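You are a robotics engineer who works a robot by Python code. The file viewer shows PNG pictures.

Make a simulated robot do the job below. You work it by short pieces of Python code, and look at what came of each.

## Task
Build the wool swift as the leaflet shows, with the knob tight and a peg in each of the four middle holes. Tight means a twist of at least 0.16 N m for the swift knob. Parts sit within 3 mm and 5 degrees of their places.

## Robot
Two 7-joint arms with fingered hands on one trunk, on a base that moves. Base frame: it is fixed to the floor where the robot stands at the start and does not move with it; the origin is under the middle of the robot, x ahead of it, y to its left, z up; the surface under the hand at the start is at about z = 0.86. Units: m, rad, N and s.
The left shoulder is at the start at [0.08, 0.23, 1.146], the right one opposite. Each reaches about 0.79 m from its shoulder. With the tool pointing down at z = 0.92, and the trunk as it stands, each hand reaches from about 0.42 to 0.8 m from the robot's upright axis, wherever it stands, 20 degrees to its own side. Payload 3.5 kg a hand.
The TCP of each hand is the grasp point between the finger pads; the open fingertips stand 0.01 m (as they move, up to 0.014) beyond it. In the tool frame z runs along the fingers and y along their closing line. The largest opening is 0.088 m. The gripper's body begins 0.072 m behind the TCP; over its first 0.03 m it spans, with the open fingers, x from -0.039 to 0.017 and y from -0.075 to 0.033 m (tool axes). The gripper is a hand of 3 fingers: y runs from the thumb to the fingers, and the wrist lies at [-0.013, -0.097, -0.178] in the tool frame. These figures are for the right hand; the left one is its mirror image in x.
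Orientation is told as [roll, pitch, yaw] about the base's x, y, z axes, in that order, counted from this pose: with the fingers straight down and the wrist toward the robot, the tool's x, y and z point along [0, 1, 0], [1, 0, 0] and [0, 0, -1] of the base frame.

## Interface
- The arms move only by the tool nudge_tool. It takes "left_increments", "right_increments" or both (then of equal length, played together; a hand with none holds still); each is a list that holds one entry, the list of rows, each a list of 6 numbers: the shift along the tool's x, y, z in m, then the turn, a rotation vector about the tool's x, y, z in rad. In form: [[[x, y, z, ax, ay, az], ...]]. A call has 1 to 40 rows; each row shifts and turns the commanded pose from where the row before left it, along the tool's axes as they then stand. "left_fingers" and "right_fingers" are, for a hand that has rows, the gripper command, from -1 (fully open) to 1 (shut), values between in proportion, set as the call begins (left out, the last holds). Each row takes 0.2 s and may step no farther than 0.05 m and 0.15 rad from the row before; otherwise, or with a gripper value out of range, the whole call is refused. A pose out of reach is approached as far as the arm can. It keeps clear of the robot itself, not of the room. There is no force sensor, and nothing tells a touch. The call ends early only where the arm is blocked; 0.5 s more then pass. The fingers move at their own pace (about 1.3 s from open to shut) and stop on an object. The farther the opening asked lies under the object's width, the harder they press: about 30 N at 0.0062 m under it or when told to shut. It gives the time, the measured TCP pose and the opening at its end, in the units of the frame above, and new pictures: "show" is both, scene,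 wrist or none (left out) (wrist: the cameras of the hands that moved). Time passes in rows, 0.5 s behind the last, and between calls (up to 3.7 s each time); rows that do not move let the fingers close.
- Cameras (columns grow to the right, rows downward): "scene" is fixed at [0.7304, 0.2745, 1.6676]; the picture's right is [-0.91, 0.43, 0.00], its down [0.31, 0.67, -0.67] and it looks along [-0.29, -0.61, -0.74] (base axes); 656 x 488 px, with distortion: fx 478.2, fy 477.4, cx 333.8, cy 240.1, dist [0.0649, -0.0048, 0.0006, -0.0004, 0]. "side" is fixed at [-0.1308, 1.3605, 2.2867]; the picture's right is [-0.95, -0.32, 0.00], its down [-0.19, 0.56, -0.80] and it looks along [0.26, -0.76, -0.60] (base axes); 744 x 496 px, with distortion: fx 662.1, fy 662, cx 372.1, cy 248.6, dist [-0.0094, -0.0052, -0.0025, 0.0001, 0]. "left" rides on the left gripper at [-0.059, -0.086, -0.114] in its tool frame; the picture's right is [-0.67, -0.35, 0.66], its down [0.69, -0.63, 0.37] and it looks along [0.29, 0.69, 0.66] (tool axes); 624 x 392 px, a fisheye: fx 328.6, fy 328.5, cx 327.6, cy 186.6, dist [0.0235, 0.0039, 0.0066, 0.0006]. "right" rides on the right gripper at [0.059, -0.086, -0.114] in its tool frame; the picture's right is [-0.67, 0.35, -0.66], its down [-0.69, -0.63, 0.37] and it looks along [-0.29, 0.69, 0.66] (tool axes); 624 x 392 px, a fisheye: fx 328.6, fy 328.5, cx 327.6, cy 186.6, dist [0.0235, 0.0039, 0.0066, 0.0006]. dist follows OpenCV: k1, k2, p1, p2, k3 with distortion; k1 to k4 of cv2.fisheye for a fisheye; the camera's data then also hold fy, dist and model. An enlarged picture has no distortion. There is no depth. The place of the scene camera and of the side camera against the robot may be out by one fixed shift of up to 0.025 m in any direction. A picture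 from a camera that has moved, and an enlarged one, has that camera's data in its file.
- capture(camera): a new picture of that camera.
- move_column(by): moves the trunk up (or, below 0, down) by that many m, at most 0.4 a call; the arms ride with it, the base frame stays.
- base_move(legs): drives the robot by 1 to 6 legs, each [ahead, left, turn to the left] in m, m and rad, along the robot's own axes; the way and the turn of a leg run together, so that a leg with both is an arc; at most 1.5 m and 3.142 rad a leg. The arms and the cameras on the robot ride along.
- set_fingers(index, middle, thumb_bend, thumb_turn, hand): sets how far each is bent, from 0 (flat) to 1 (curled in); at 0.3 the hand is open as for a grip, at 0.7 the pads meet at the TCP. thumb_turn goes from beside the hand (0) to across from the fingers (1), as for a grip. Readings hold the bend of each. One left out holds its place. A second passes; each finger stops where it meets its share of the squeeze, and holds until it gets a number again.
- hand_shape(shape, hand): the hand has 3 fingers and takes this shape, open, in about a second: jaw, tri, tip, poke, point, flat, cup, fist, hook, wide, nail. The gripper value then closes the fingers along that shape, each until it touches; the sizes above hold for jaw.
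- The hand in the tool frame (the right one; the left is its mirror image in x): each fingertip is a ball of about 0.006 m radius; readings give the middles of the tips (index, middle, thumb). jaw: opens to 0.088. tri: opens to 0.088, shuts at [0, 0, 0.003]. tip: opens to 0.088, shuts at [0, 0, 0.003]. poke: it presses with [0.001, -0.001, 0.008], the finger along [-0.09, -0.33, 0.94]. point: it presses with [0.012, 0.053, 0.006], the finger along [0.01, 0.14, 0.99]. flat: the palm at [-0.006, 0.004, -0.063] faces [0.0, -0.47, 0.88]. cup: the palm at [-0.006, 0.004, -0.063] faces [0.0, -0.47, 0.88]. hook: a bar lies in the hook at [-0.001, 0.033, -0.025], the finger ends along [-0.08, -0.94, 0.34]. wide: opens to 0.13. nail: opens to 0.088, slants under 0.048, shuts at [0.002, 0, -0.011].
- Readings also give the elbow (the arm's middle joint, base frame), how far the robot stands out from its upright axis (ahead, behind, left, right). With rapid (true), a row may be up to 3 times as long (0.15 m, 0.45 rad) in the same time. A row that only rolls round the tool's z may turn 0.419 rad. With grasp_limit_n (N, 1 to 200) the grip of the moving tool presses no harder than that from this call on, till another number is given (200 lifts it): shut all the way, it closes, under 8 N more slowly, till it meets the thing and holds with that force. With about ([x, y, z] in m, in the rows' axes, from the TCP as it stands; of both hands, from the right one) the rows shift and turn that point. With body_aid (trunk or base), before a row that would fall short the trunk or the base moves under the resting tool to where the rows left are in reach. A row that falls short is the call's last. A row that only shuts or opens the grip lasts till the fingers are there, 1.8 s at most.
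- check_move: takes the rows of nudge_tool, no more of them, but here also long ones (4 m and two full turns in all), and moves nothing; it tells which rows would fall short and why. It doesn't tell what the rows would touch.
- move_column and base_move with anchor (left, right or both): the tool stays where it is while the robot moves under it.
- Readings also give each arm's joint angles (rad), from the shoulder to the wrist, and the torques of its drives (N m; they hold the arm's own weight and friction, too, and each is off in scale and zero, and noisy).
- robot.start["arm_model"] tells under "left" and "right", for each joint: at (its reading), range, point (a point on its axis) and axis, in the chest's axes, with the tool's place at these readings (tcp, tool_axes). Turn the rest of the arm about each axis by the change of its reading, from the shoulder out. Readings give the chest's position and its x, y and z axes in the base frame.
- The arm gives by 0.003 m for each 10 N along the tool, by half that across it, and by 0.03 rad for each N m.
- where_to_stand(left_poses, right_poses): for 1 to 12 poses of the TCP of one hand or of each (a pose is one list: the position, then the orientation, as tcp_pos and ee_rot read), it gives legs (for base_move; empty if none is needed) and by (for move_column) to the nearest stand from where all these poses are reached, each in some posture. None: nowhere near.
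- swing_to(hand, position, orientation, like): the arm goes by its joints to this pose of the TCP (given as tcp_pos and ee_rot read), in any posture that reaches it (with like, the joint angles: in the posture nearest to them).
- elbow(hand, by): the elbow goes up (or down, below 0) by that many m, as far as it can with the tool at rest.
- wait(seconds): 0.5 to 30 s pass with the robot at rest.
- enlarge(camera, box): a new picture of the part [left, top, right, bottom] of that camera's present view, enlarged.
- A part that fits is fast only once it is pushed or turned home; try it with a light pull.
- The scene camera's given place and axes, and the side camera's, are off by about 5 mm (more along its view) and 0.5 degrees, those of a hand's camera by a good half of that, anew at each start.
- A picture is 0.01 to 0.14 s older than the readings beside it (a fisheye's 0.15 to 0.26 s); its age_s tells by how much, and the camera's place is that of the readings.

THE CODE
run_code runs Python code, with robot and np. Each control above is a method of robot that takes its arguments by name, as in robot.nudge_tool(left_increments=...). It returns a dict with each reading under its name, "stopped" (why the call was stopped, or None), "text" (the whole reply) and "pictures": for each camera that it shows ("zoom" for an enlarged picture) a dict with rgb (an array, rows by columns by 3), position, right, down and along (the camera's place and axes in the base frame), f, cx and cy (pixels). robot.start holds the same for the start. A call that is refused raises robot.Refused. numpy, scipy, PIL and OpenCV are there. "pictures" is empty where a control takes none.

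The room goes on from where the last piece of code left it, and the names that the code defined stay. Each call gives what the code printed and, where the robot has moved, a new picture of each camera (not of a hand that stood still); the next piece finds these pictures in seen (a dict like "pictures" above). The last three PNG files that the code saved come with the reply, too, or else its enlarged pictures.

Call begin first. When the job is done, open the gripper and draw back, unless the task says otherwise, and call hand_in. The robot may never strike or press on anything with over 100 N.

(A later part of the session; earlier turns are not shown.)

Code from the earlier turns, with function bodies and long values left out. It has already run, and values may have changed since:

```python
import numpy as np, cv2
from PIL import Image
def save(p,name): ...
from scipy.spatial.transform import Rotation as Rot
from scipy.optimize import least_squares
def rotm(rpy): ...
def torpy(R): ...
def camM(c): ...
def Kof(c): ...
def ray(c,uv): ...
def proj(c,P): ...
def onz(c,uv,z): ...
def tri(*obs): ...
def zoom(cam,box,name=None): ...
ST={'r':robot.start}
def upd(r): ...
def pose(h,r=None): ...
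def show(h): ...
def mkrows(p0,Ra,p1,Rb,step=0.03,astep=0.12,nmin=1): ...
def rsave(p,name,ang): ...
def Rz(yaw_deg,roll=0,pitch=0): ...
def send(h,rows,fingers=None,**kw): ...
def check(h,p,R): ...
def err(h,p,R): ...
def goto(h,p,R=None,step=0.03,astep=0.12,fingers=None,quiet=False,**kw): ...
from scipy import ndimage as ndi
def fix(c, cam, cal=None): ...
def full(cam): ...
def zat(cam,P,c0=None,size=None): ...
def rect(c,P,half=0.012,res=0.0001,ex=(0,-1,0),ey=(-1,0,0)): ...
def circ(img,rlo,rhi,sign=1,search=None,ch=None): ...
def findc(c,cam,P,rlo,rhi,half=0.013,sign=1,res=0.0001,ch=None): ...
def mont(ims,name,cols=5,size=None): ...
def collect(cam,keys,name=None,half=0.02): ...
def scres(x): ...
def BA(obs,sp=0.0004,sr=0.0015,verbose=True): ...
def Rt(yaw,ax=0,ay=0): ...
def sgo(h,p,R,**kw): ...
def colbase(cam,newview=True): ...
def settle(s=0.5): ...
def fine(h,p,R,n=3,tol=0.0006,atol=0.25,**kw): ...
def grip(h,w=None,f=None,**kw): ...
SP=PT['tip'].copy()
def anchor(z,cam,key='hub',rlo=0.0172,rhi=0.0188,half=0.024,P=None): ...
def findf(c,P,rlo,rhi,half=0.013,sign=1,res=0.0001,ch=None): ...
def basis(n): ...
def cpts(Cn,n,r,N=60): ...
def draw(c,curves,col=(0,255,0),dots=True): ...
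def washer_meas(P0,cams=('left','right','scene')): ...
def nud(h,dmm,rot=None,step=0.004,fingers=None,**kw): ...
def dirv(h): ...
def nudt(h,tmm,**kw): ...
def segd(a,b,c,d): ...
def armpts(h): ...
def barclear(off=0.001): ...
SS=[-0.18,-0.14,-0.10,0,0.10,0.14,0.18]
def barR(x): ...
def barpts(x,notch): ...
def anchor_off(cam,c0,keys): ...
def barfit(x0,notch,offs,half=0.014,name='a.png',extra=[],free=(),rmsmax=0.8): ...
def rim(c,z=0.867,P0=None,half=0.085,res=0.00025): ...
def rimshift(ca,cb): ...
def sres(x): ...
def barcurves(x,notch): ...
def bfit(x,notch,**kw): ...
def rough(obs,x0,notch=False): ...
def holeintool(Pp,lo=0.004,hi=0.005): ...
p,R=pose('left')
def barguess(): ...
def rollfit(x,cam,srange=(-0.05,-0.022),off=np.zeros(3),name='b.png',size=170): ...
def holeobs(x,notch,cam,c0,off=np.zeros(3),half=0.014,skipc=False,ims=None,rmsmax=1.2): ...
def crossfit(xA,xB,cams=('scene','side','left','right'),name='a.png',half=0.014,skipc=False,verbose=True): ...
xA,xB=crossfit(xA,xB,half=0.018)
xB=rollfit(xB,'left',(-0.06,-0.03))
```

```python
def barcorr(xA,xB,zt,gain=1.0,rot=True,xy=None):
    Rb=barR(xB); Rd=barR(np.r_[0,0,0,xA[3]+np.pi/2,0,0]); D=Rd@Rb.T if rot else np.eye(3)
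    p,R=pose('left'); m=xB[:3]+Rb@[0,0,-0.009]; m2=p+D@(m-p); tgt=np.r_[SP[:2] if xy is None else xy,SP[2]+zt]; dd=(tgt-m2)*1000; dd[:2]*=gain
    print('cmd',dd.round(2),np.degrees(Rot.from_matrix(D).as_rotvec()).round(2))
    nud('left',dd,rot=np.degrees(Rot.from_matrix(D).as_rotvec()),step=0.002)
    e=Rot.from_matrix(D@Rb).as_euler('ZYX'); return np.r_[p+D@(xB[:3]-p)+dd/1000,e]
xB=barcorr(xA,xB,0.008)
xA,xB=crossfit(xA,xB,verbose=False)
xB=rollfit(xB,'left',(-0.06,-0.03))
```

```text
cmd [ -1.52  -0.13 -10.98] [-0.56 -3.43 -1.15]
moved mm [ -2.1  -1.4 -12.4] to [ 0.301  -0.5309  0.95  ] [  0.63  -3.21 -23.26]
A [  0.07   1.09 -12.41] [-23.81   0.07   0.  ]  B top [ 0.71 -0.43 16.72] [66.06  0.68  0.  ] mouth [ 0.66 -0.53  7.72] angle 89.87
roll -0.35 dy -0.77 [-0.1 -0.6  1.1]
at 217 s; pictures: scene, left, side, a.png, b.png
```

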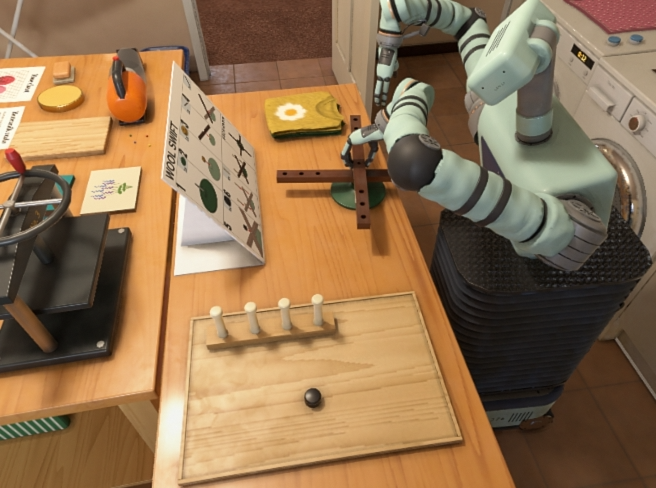

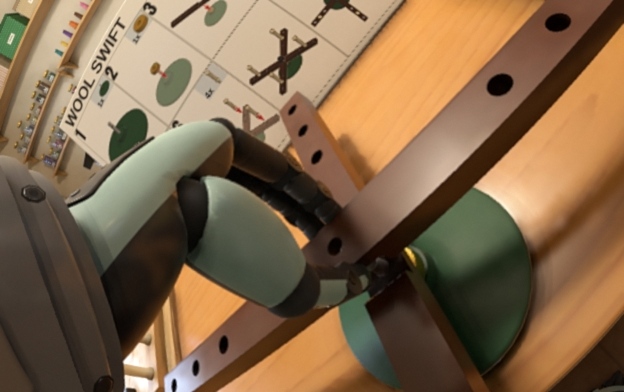

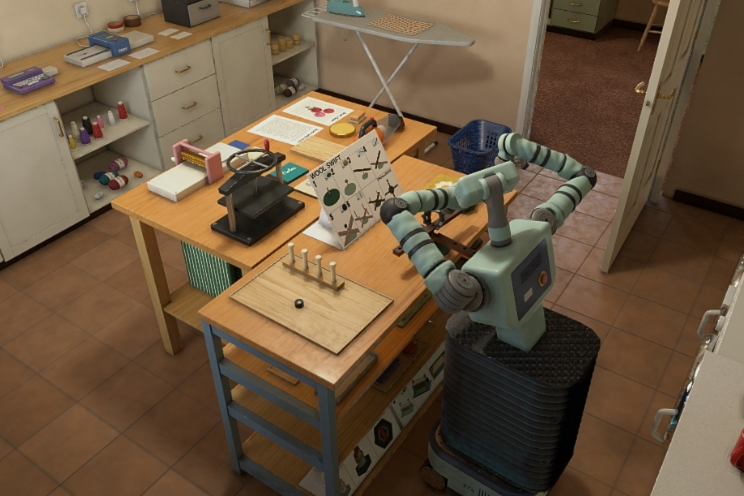

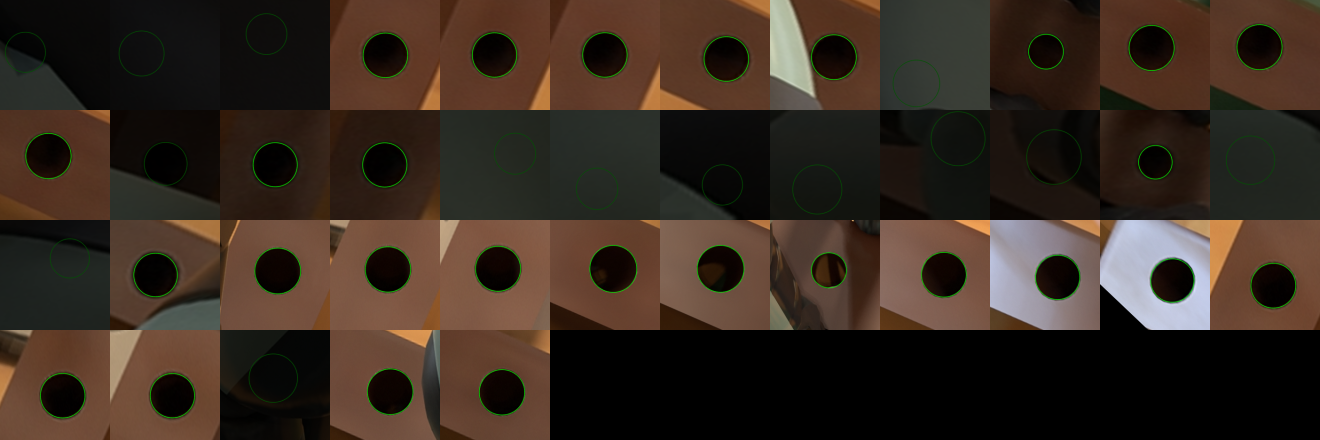

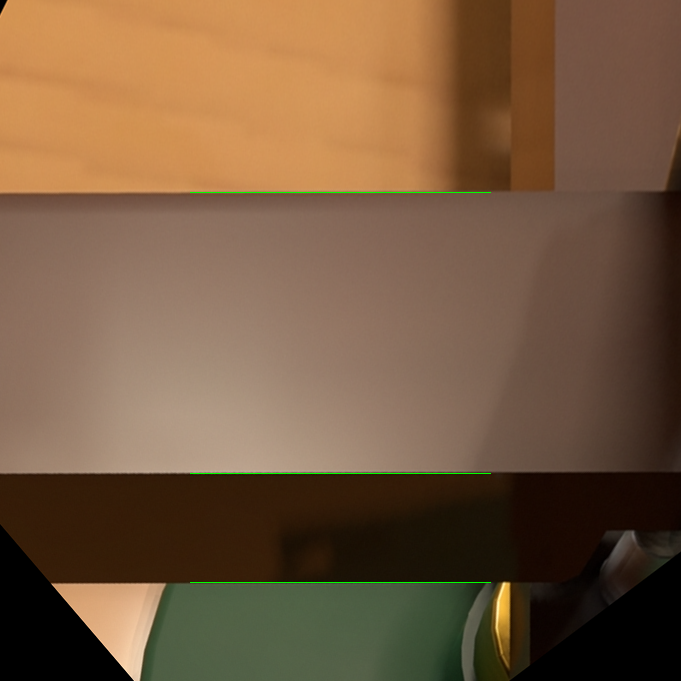

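```python
XY=SP[:2]+[0,0.0006]
xB=barcorr(xA,xB,0.002,gain=0.8,rot=False,xy=XY)
xA,xB=crossfit(xA,xB,verbose=False)
```

```text
cmd [-0.57  0.92 -5.72] [0. 0. 0.]
moved mm [ 3.   1.4 -4.9] to [ 0.304  -0.5295  0.9451] [  0.63  -3.21 -23.26]
A [  0.07   1.22 -12.34] [-23.79   0.06   0.  ]  B top [ 1.74  0.29 10.07] [67.31 -0.94 -0.35] mouth [1.85 0.41 1.07] angle 91.09
at 218 s; pictures: scene, left, side, a.png
```

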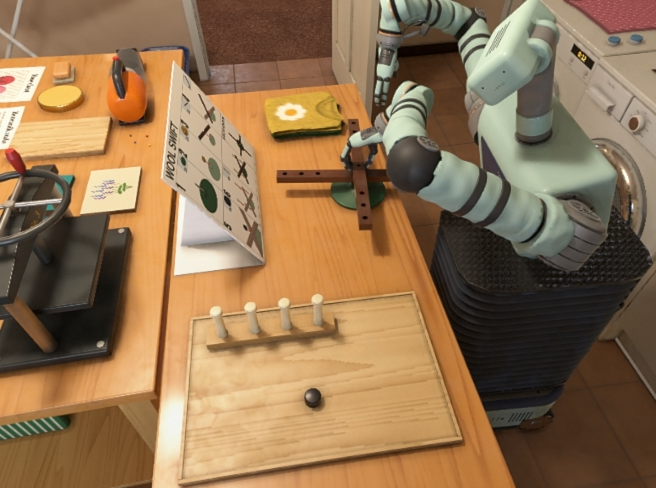

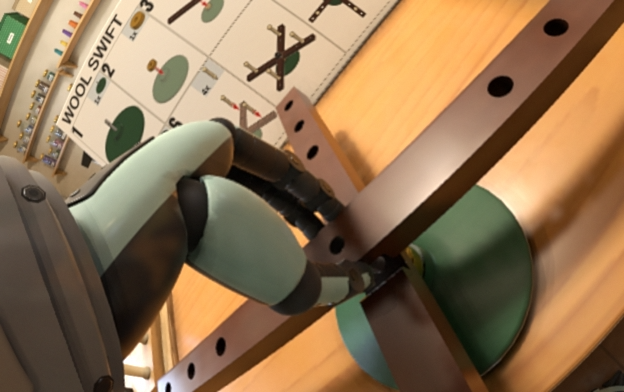

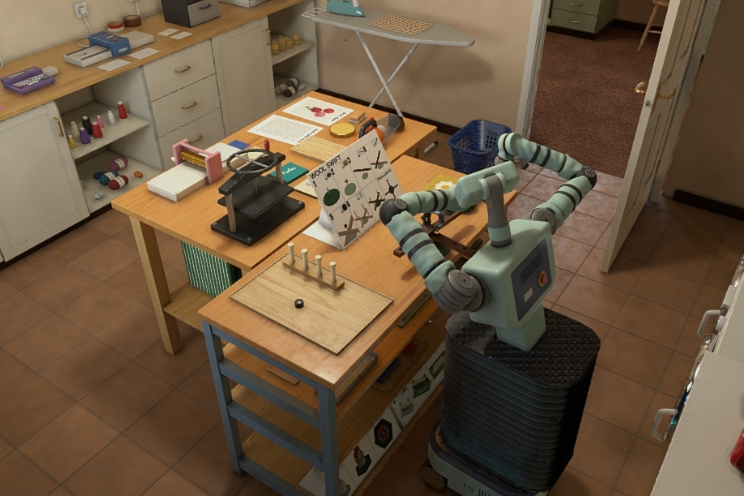

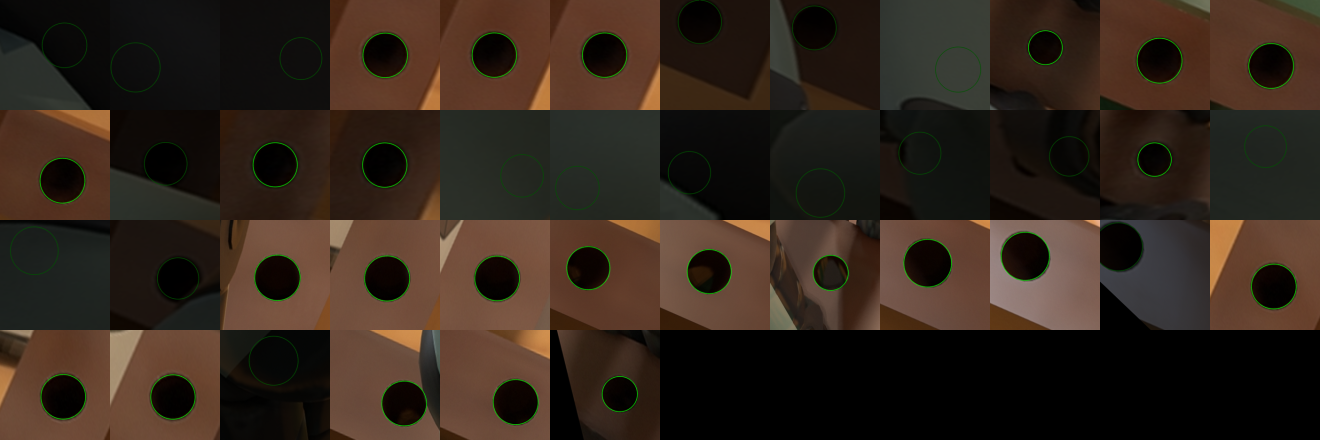

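```python
nud('left',[-1.5,0.1,0.3],step=0.0008); settle(1.0)
xA,xB=crossfit(xA,xB,verbose=True,half=0.018)
```

```text
moved mm [-3.1 -1.4 -0.1] to [ 0.3009 -0.5309  0.945 ] [  0.63  -3.21 -23.26]
res [('sc', 4, 0.07), ('sc', 5, 0.12), ('sc', 6, 0.06), ('si', 1, 0.07), ('si', 2, 0.04), ('le', 4, 0.05), ('le', 5, 0.05), ('le', 6, 0.07), ('ri', 4, 0.12), ('ri', 5, 0.04), ('ri', 6, 0.06), ('sc', 0, 0.04), ('sc', 1, 0.19), ('sc', 3, 0.06), ('sc', 4, 0.12), ('sc', 5, 0.05), ('sc', 6, 0.06), ('si', 3, 0.02), ('le', 1, 0.01), ('le', 2, 0.02), ('le', 3, 0.03), ('le', 4, 0.01), ('le', 5, 0.01), ('le', 6, 0.04), ('ri', 1, 0.04), ('ri', 2, 0.09), ('ri', 3, 0.08)] [ 0.3  0.1  0.7 -0.3 -0.1  1.7  1.8 -0.   1.4  1.5  1.3  3.1]
A [  0.05   1.09 -12.4 ] [-23.8    0.07   0.  ]  B top [-0.33 -0.01 11.69] [65.59 -0.91 -0.35] mouth [-0.22  0.1   2.69] angle 89.4
at 220 s; pictures: scene, side, a.png
```

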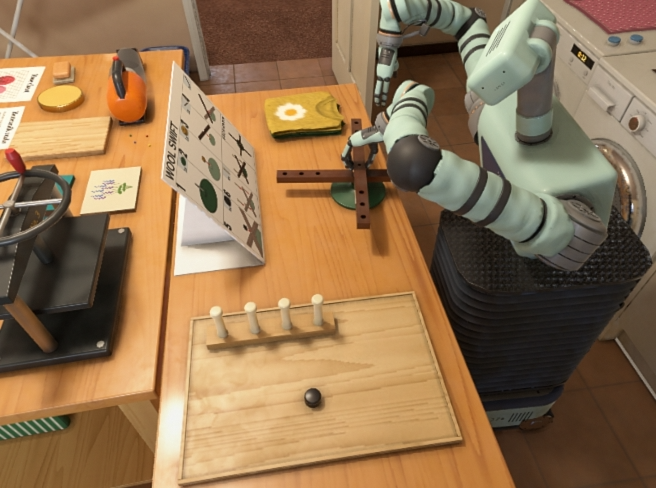

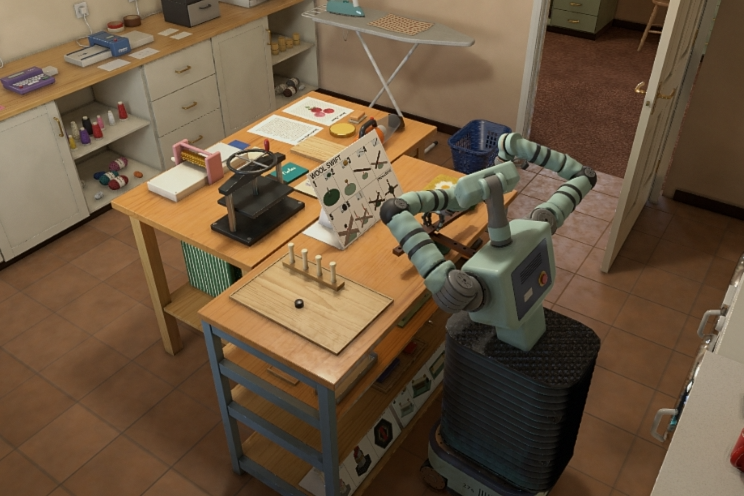

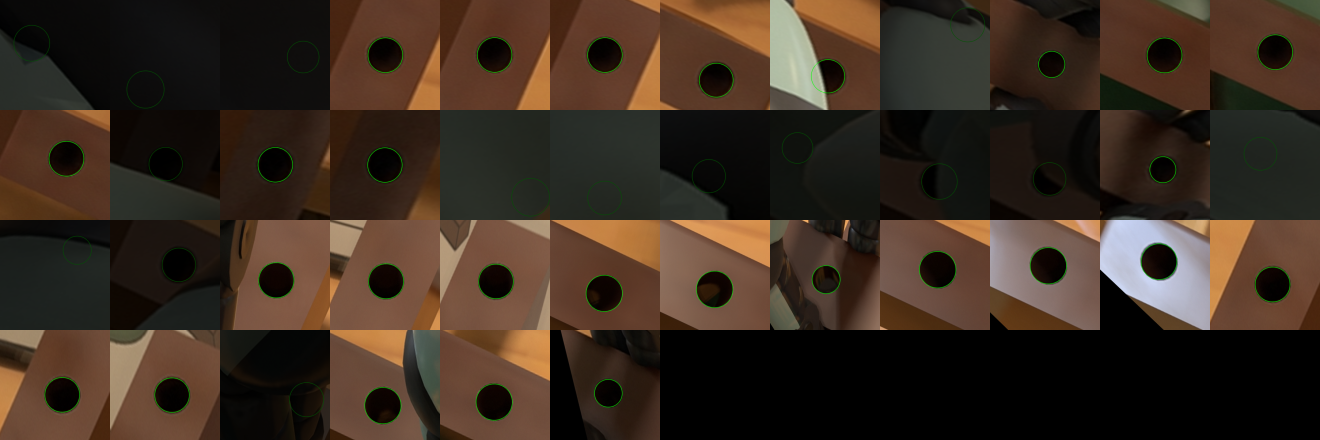

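```python
nud('left',[-0.2,0.2,-6],step=0.001); settle(0.5)
xB[2]-=0.006
xA,xB=crossfit(xA,xB,verbose=False,half=0.018)
mont([zat('left',SP,size=120)['rgb'],zat('scene',SP,size=50)['rgb']],'b.png')
```

```text
moved mm [-0.3  0.6 -5.4] to [ 0.3006 -0.5303  0.9396] [  0.63  -3.21 -23.26]
A [  0.02   1.01 -12.48] [-23.83   0.09  -0.  ]  B top [-0.55  0.56  5.1 ] [66.76 -0.98 -0.35] mouth [-0.43  0.68 -3.9 ] angle 90.58
at 223 s; pictures: scene, left, side, a.png, b.png
```

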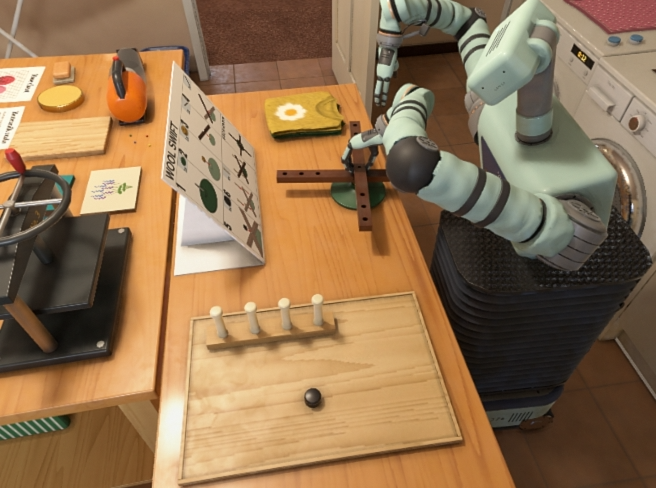

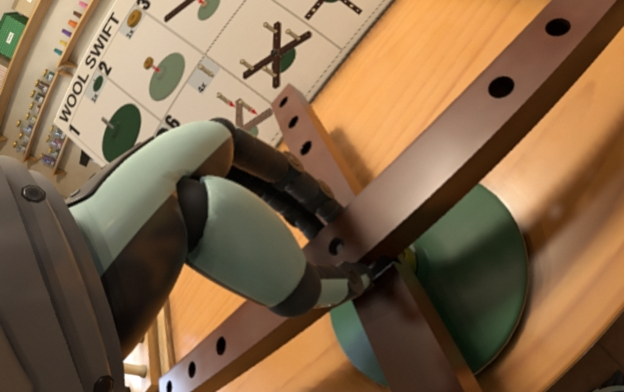

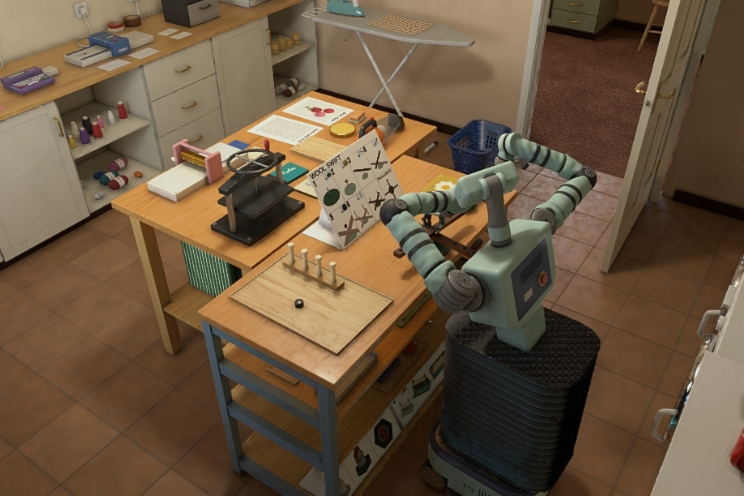

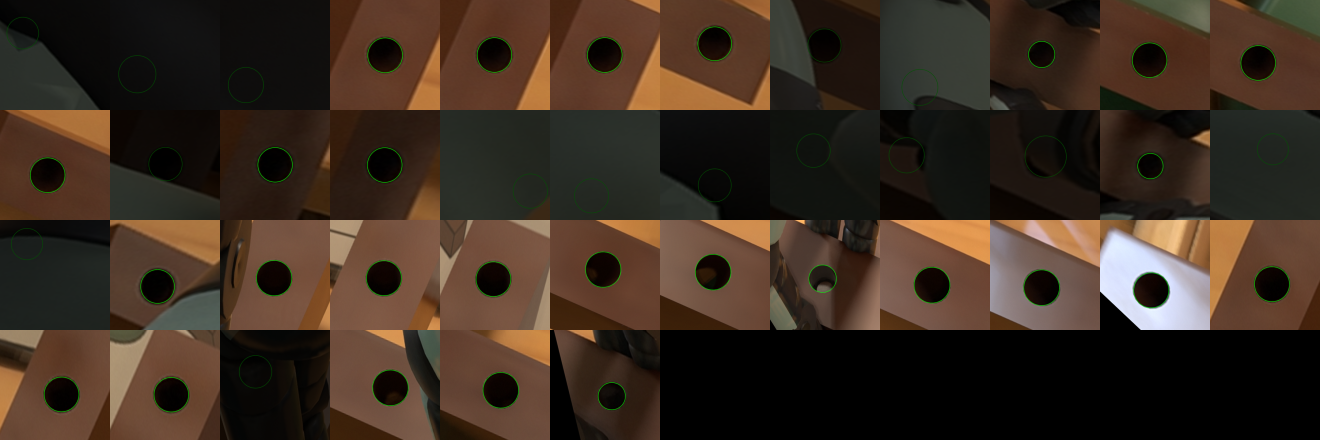

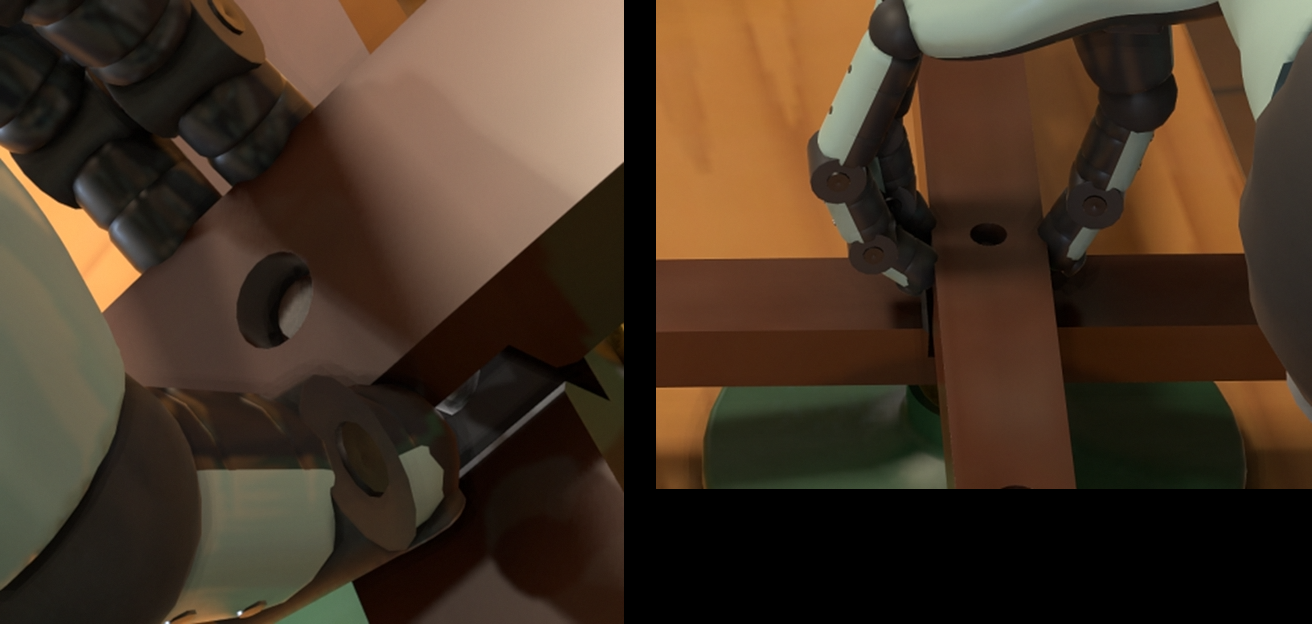

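```python
nud('left',[0.2,0,-8.5],step=0.001); settle(0.5)
xB[2]-=0.0085
xA,xB=crossfit(xA,xB,verbose=False,half=0.016,skipc=True)
mont([zat('left',SP,size=140)['rgb'],zat('scene',SP,size=50)['rgb']],'b.png')
```

```text
moved mm [-0.3  0.9 -7.4] to [ 0.3003 -0.5295  0.9322] [  0.69  -3.15 -23.43]
A [ -0.36   0.9  -12.32] [-23.28  -0.86  -0.  ]  B top [-1.01 -0.1  -1.33] [66.54 -0.63 -0.35] mouth [ -0.92  -0.03 -10.33] angle 89.83
at 226 s; pictures: scene, left, side, a.png, b.png
```

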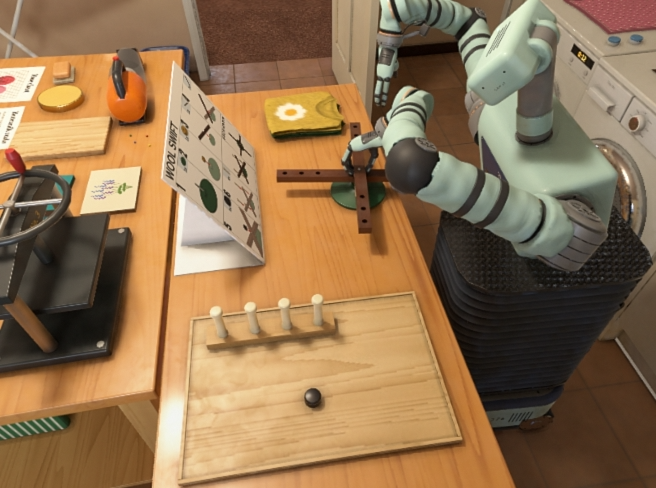

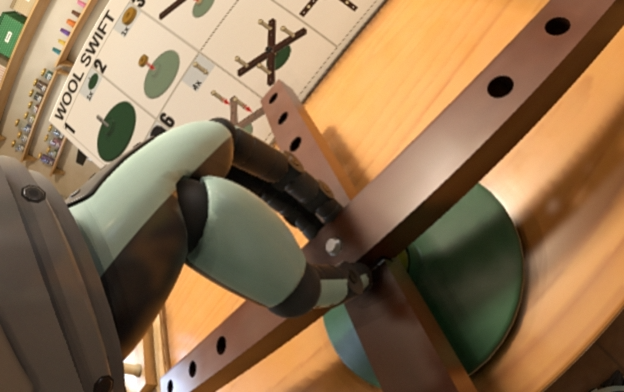

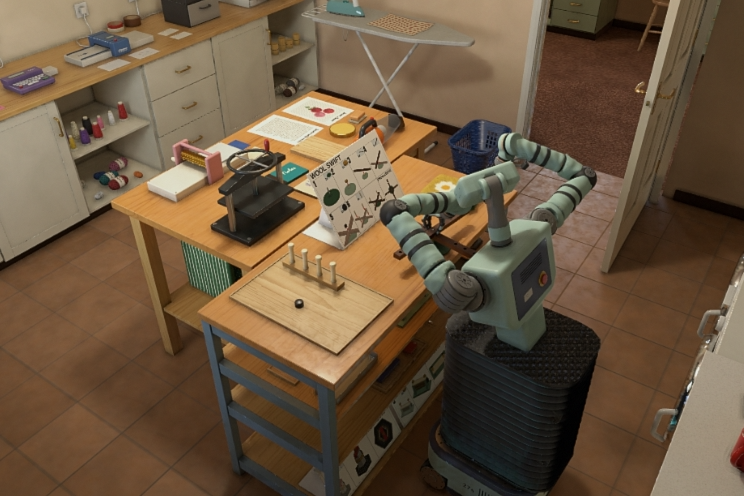

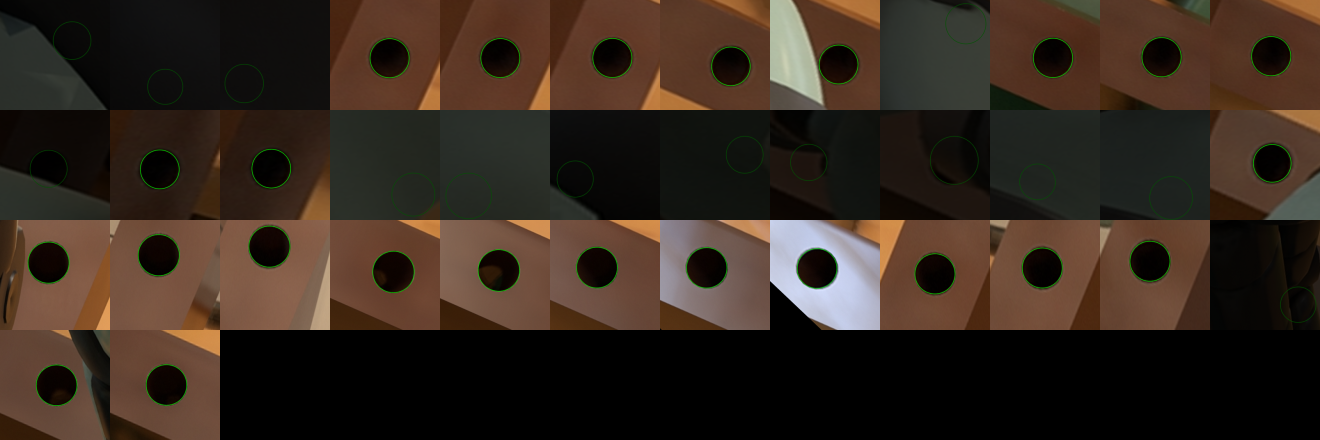

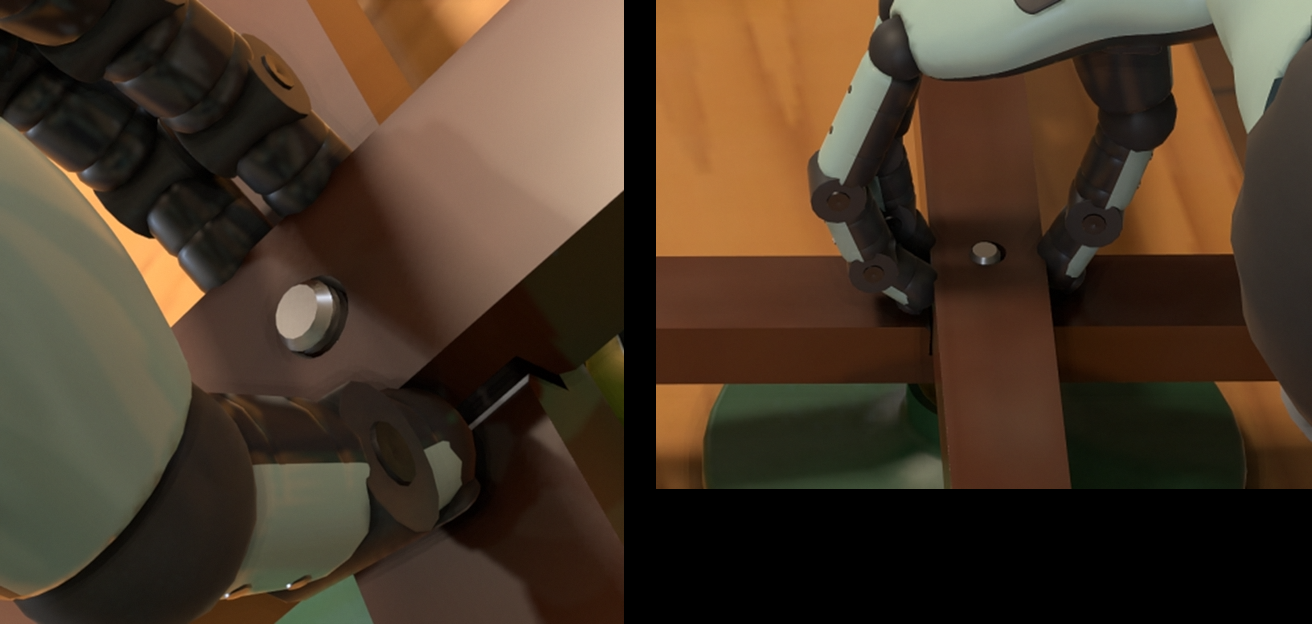

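```python
nud('left',[0.3,0,1.2],step=0.001)
grip('left',0.036); settle()
nud('left',[0,0,20],step=0.005)
xB[2]=xA[2]; xA[4]=0; xB[4]=0; xB[5]=0
xA,xB=crossfit(xA,xB,verbose=False,half=0.018,skipc=True)
mont([zat('left',SP,size=140)['rgb'],zat('scene',SP,size=50)['rgb']],'b.png')
```

```text
moved mm [0.2 0.3 0.3] to [ 0.3005 -0.5292  0.9325] [  0.63  -3.21 -23.49]
open 0.0365 bend [0.53, 0.53, 0.53, 1.0] tips [[-0.0055, 0.024, 0.0033], [0.0092, 0.024, 0.0036], [-0.0003, -0.0251, 0.0026]]
moved mm [-1.2 -0.2 17.5] to [ 0.2996 -0.5311  0.9517] [  0.63  -3.15 -23.38]
A [ -0.1    0.95 -12.4 ] [-23.97   0.14  -0.  ]  B top [-71.37  11.82 -12.32] [66.63 -0.48  0.  ] mouth [-71.34  11.89 -21.32] angle 90.6
at 231 s; pictures: scene, left, side, a.png, b.png
```

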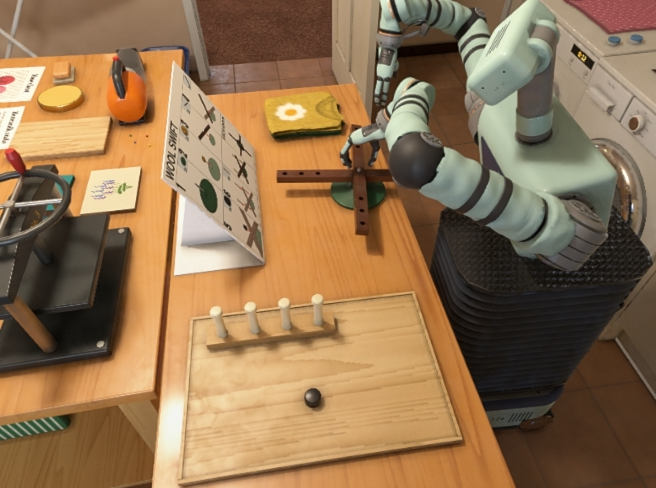

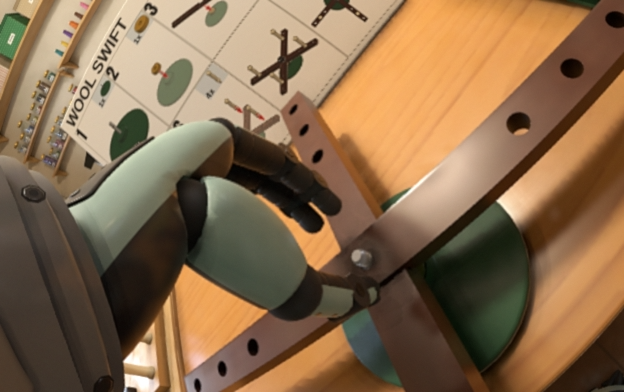

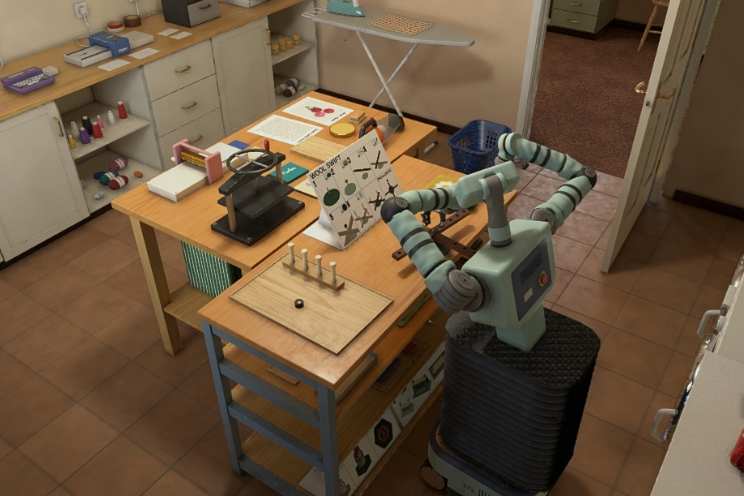

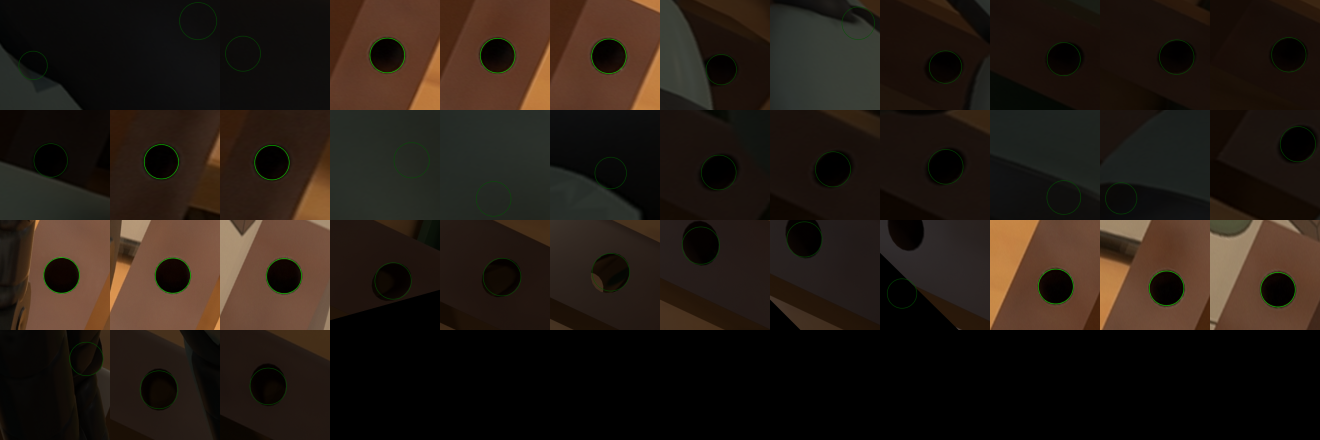

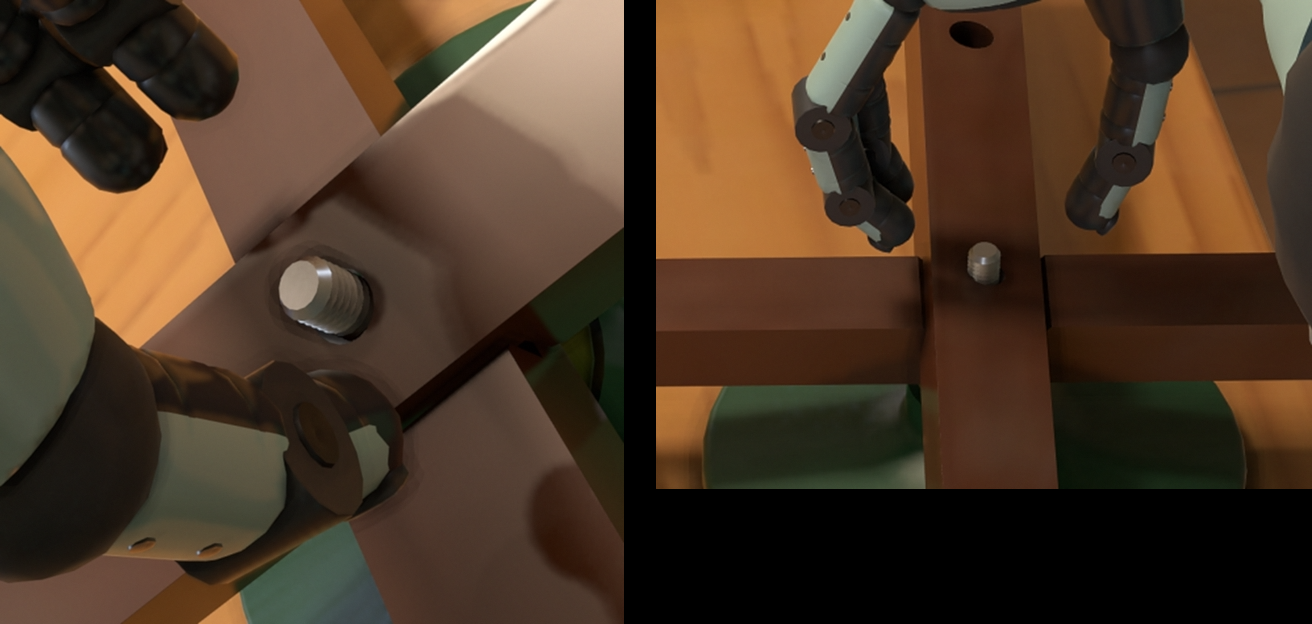

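```python
best=None
for rl in (-14,-10,-6,6,10,14):
    x=np.r_[SP[0],SP[1]+0.0005,SP[2]-0.0065,np.radians(66.3),0,np.radians(rl)]
    if best is None: zL=fix(zat('left',SP,size=200),'left'); zS=fix(zat('scene',SP,size=80),'scene'); zR=fix(zoom('right',[340,0,440,100]),'right'); best=[]
    best.append(cv2.resize(draw(zL,barcurves(x,False)),(500,500)))
mont(best,'a.png',3)
save(zR,'b.png'); save(zat('scene',SP+0.19*dirv(66)-[0,0,0.015],size=40),'c.png')
```

```text
at 231 s; pictures: a.png, b.png, c.png
```

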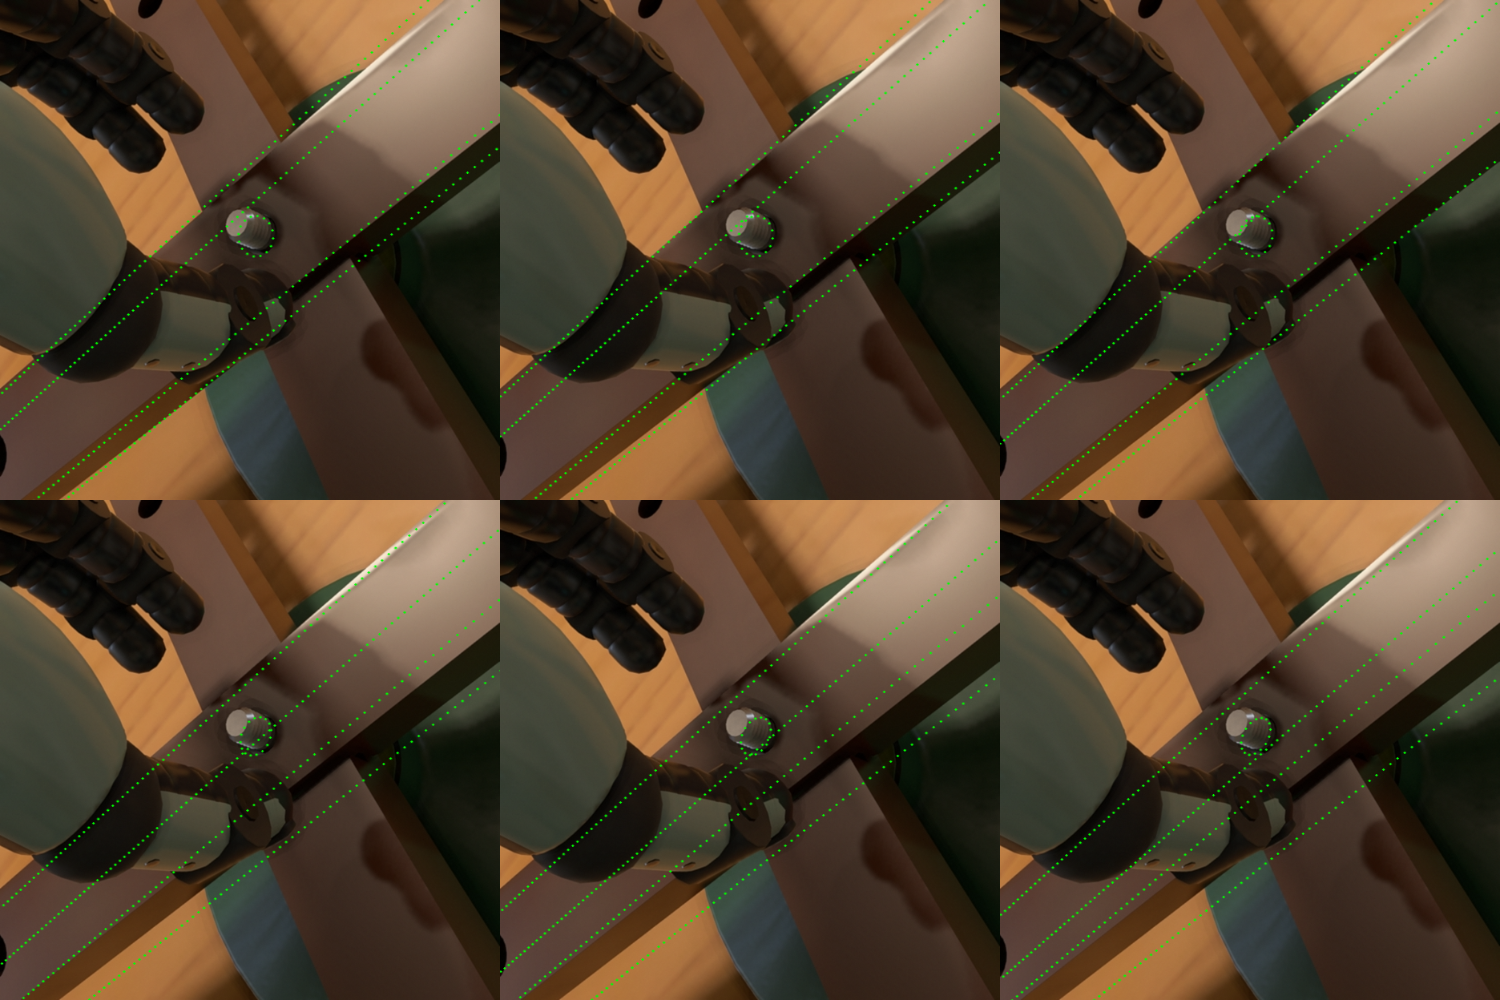

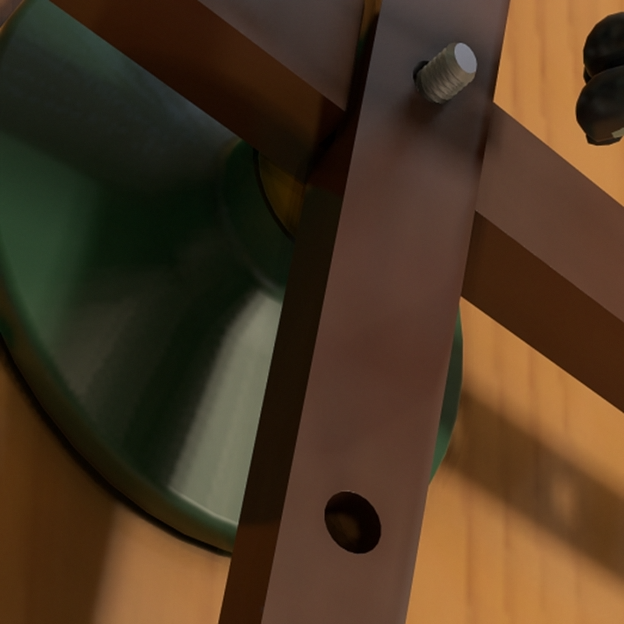

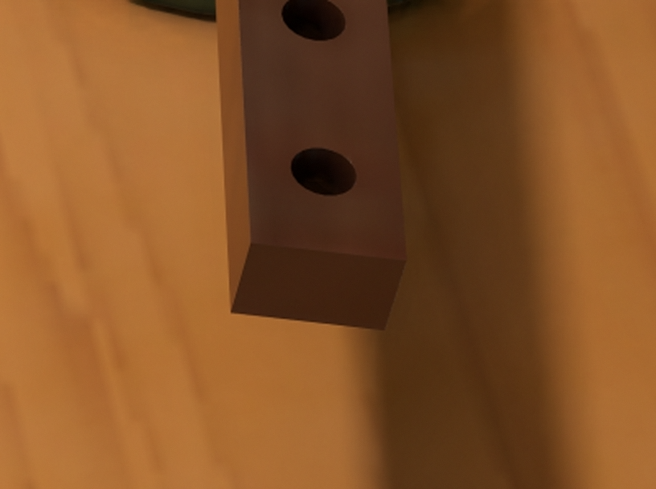

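```python
Rp=Rz(-23.7); g=SP-Rp[:,0]*0.002+[0,0.0004,0]
goto('left',[g[0],g[1],0.957],Rp,step=0.004,astep=0.02)
grip('left',0.018)
fine('left',[g[0],g[1],0.946],Rp,step=0.003,n=2,tol=0.001); settle(); print(ST['r']['left_fingertips'])
mont([zat('left',SP,size=140)['rgb'],zat('scene',SP,size=50)['rgb'],zoom('right',[370,0,470,100])['rgb']],'b.png')
```

```text
err mm,deg [1.73 0.71 0.1 ] [ 0.3  -0.32 -0.19]
left t 231.5 pos [ 0.303  -0.5302  0.9571] rpy [  0.4   -0.17 -23.89] open 0.0368 q [ 2.32  0.38 -1.4   1.79  1.95 -1.87  2.44] elb [ 0.357 -0.233  1.179]
open 0.0165 bend [0.62, 0.62, 0.63, 1.0] tips [[-0.0056, 0.0149, 0.0038], [0.0087, 0.0149, 0.0033], [-0.0007, -0.0162, 0.0032]]
err mm,deg [ 0.03 -0.49 -0.8 ] [-0.15 -0.06 -0.14]
left t 234.5 pos [ 0.3013 -0.5314  0.9452] rpy [ -0.11  -0.11 -23.84] open 0.0168 q [ 2.3   0.37 -1.41  1.8   1.92 -1.85  2.45] elb [ 0.359 -0.235  1.168]
[[-0.0056, 0.0149, 0.0038], [0.0087, 0.0149, 0.0033], [-0.0007, -0.0162, 0.0032]]
at 235 s; pictures: scene, left, side, b.png
```

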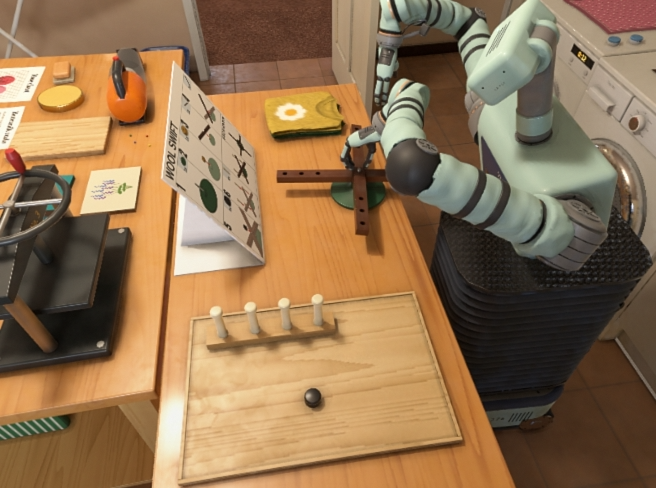

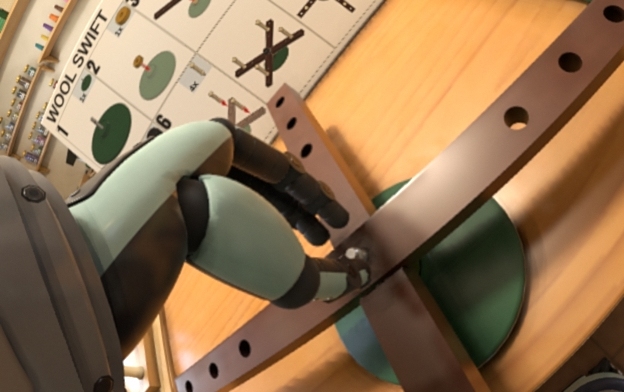

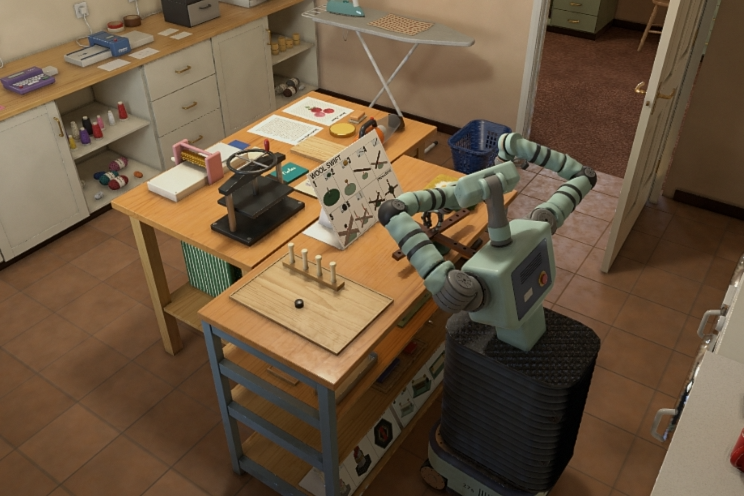

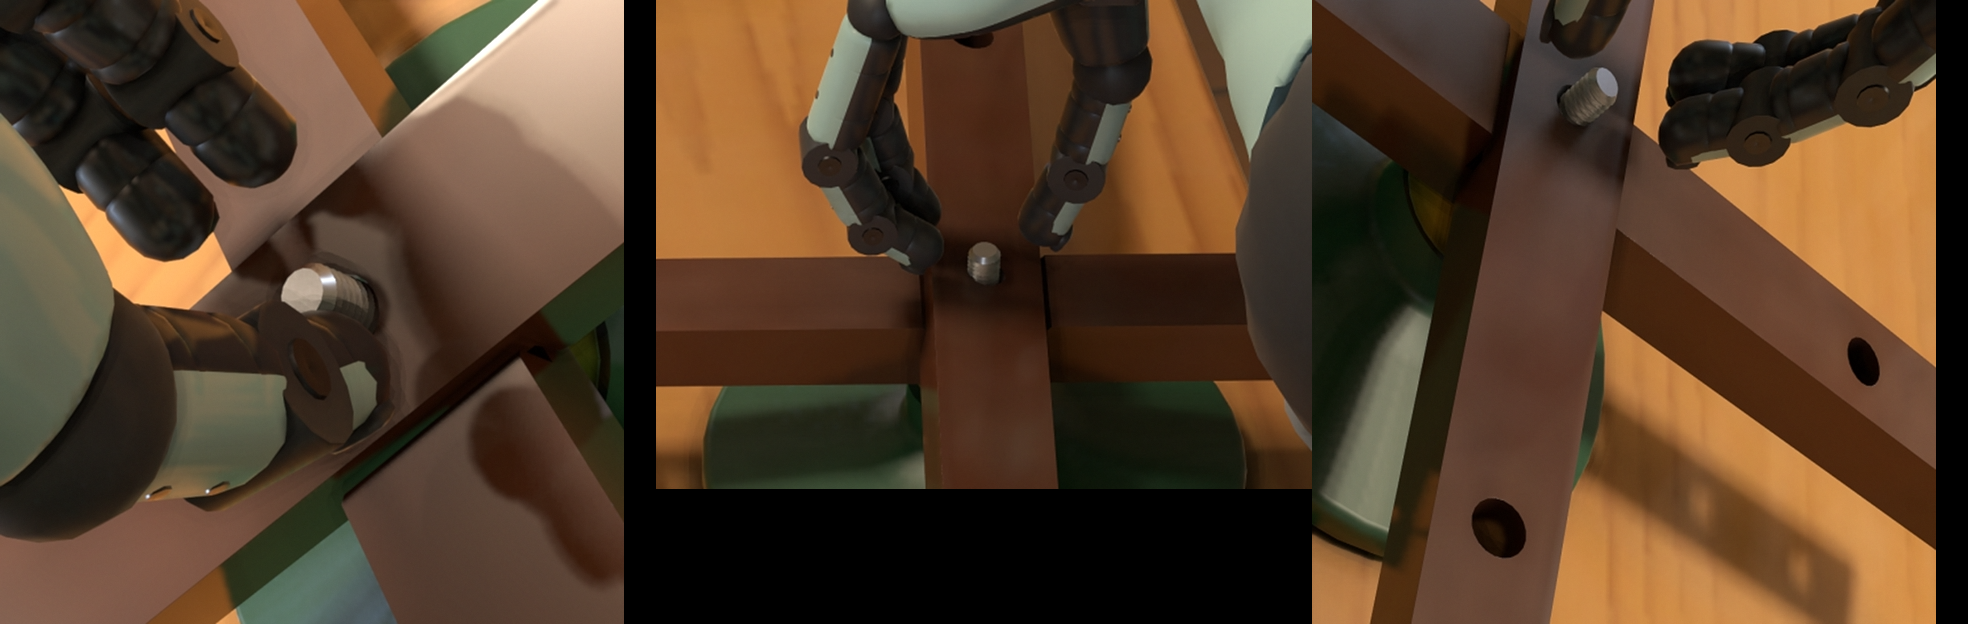

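```python
nudt('left',[0,-5,0],step=0.002)
ims=[zat('scene',SP,size=50)['rgb']]
for dz in (-6.5,-2.5):
    nud('left',[0,0,dz],step=0.001); print(ST['r']['left_fingertips']); ims.append(zat('scene',SP,size=50)['rgb'])
mont(ims,'b.png')
```

```text
moved mm [-3.5  2.4  0.6] to [ 0.2981 -0.5289  0.946 ] [ -0.11  -0.11 -23.84]
moved mm [-2.7 -1.  -6.9] to [ 0.2954 -0.5299  0.9391] [ -0.11  -0.11 -23.84]
[[-0.0056, 0.0149, 0.0038], [0.0087, 0.0149, 0.0033], [-0.0007, -0.0162, 0.0032]]
moved mm [-0.5  1.9 -3.1] to [ 0.2949 -0.528   0.936 ] [ -0.11  -0.11 -23.84]
[[-0.0056, 0.0153, 0.0043], [0.0087, 0.0149, 0.0033], [-0.0007, -0.0162, 0.0032]]
at 241 s; pictures: scene, left, side, b.png
```

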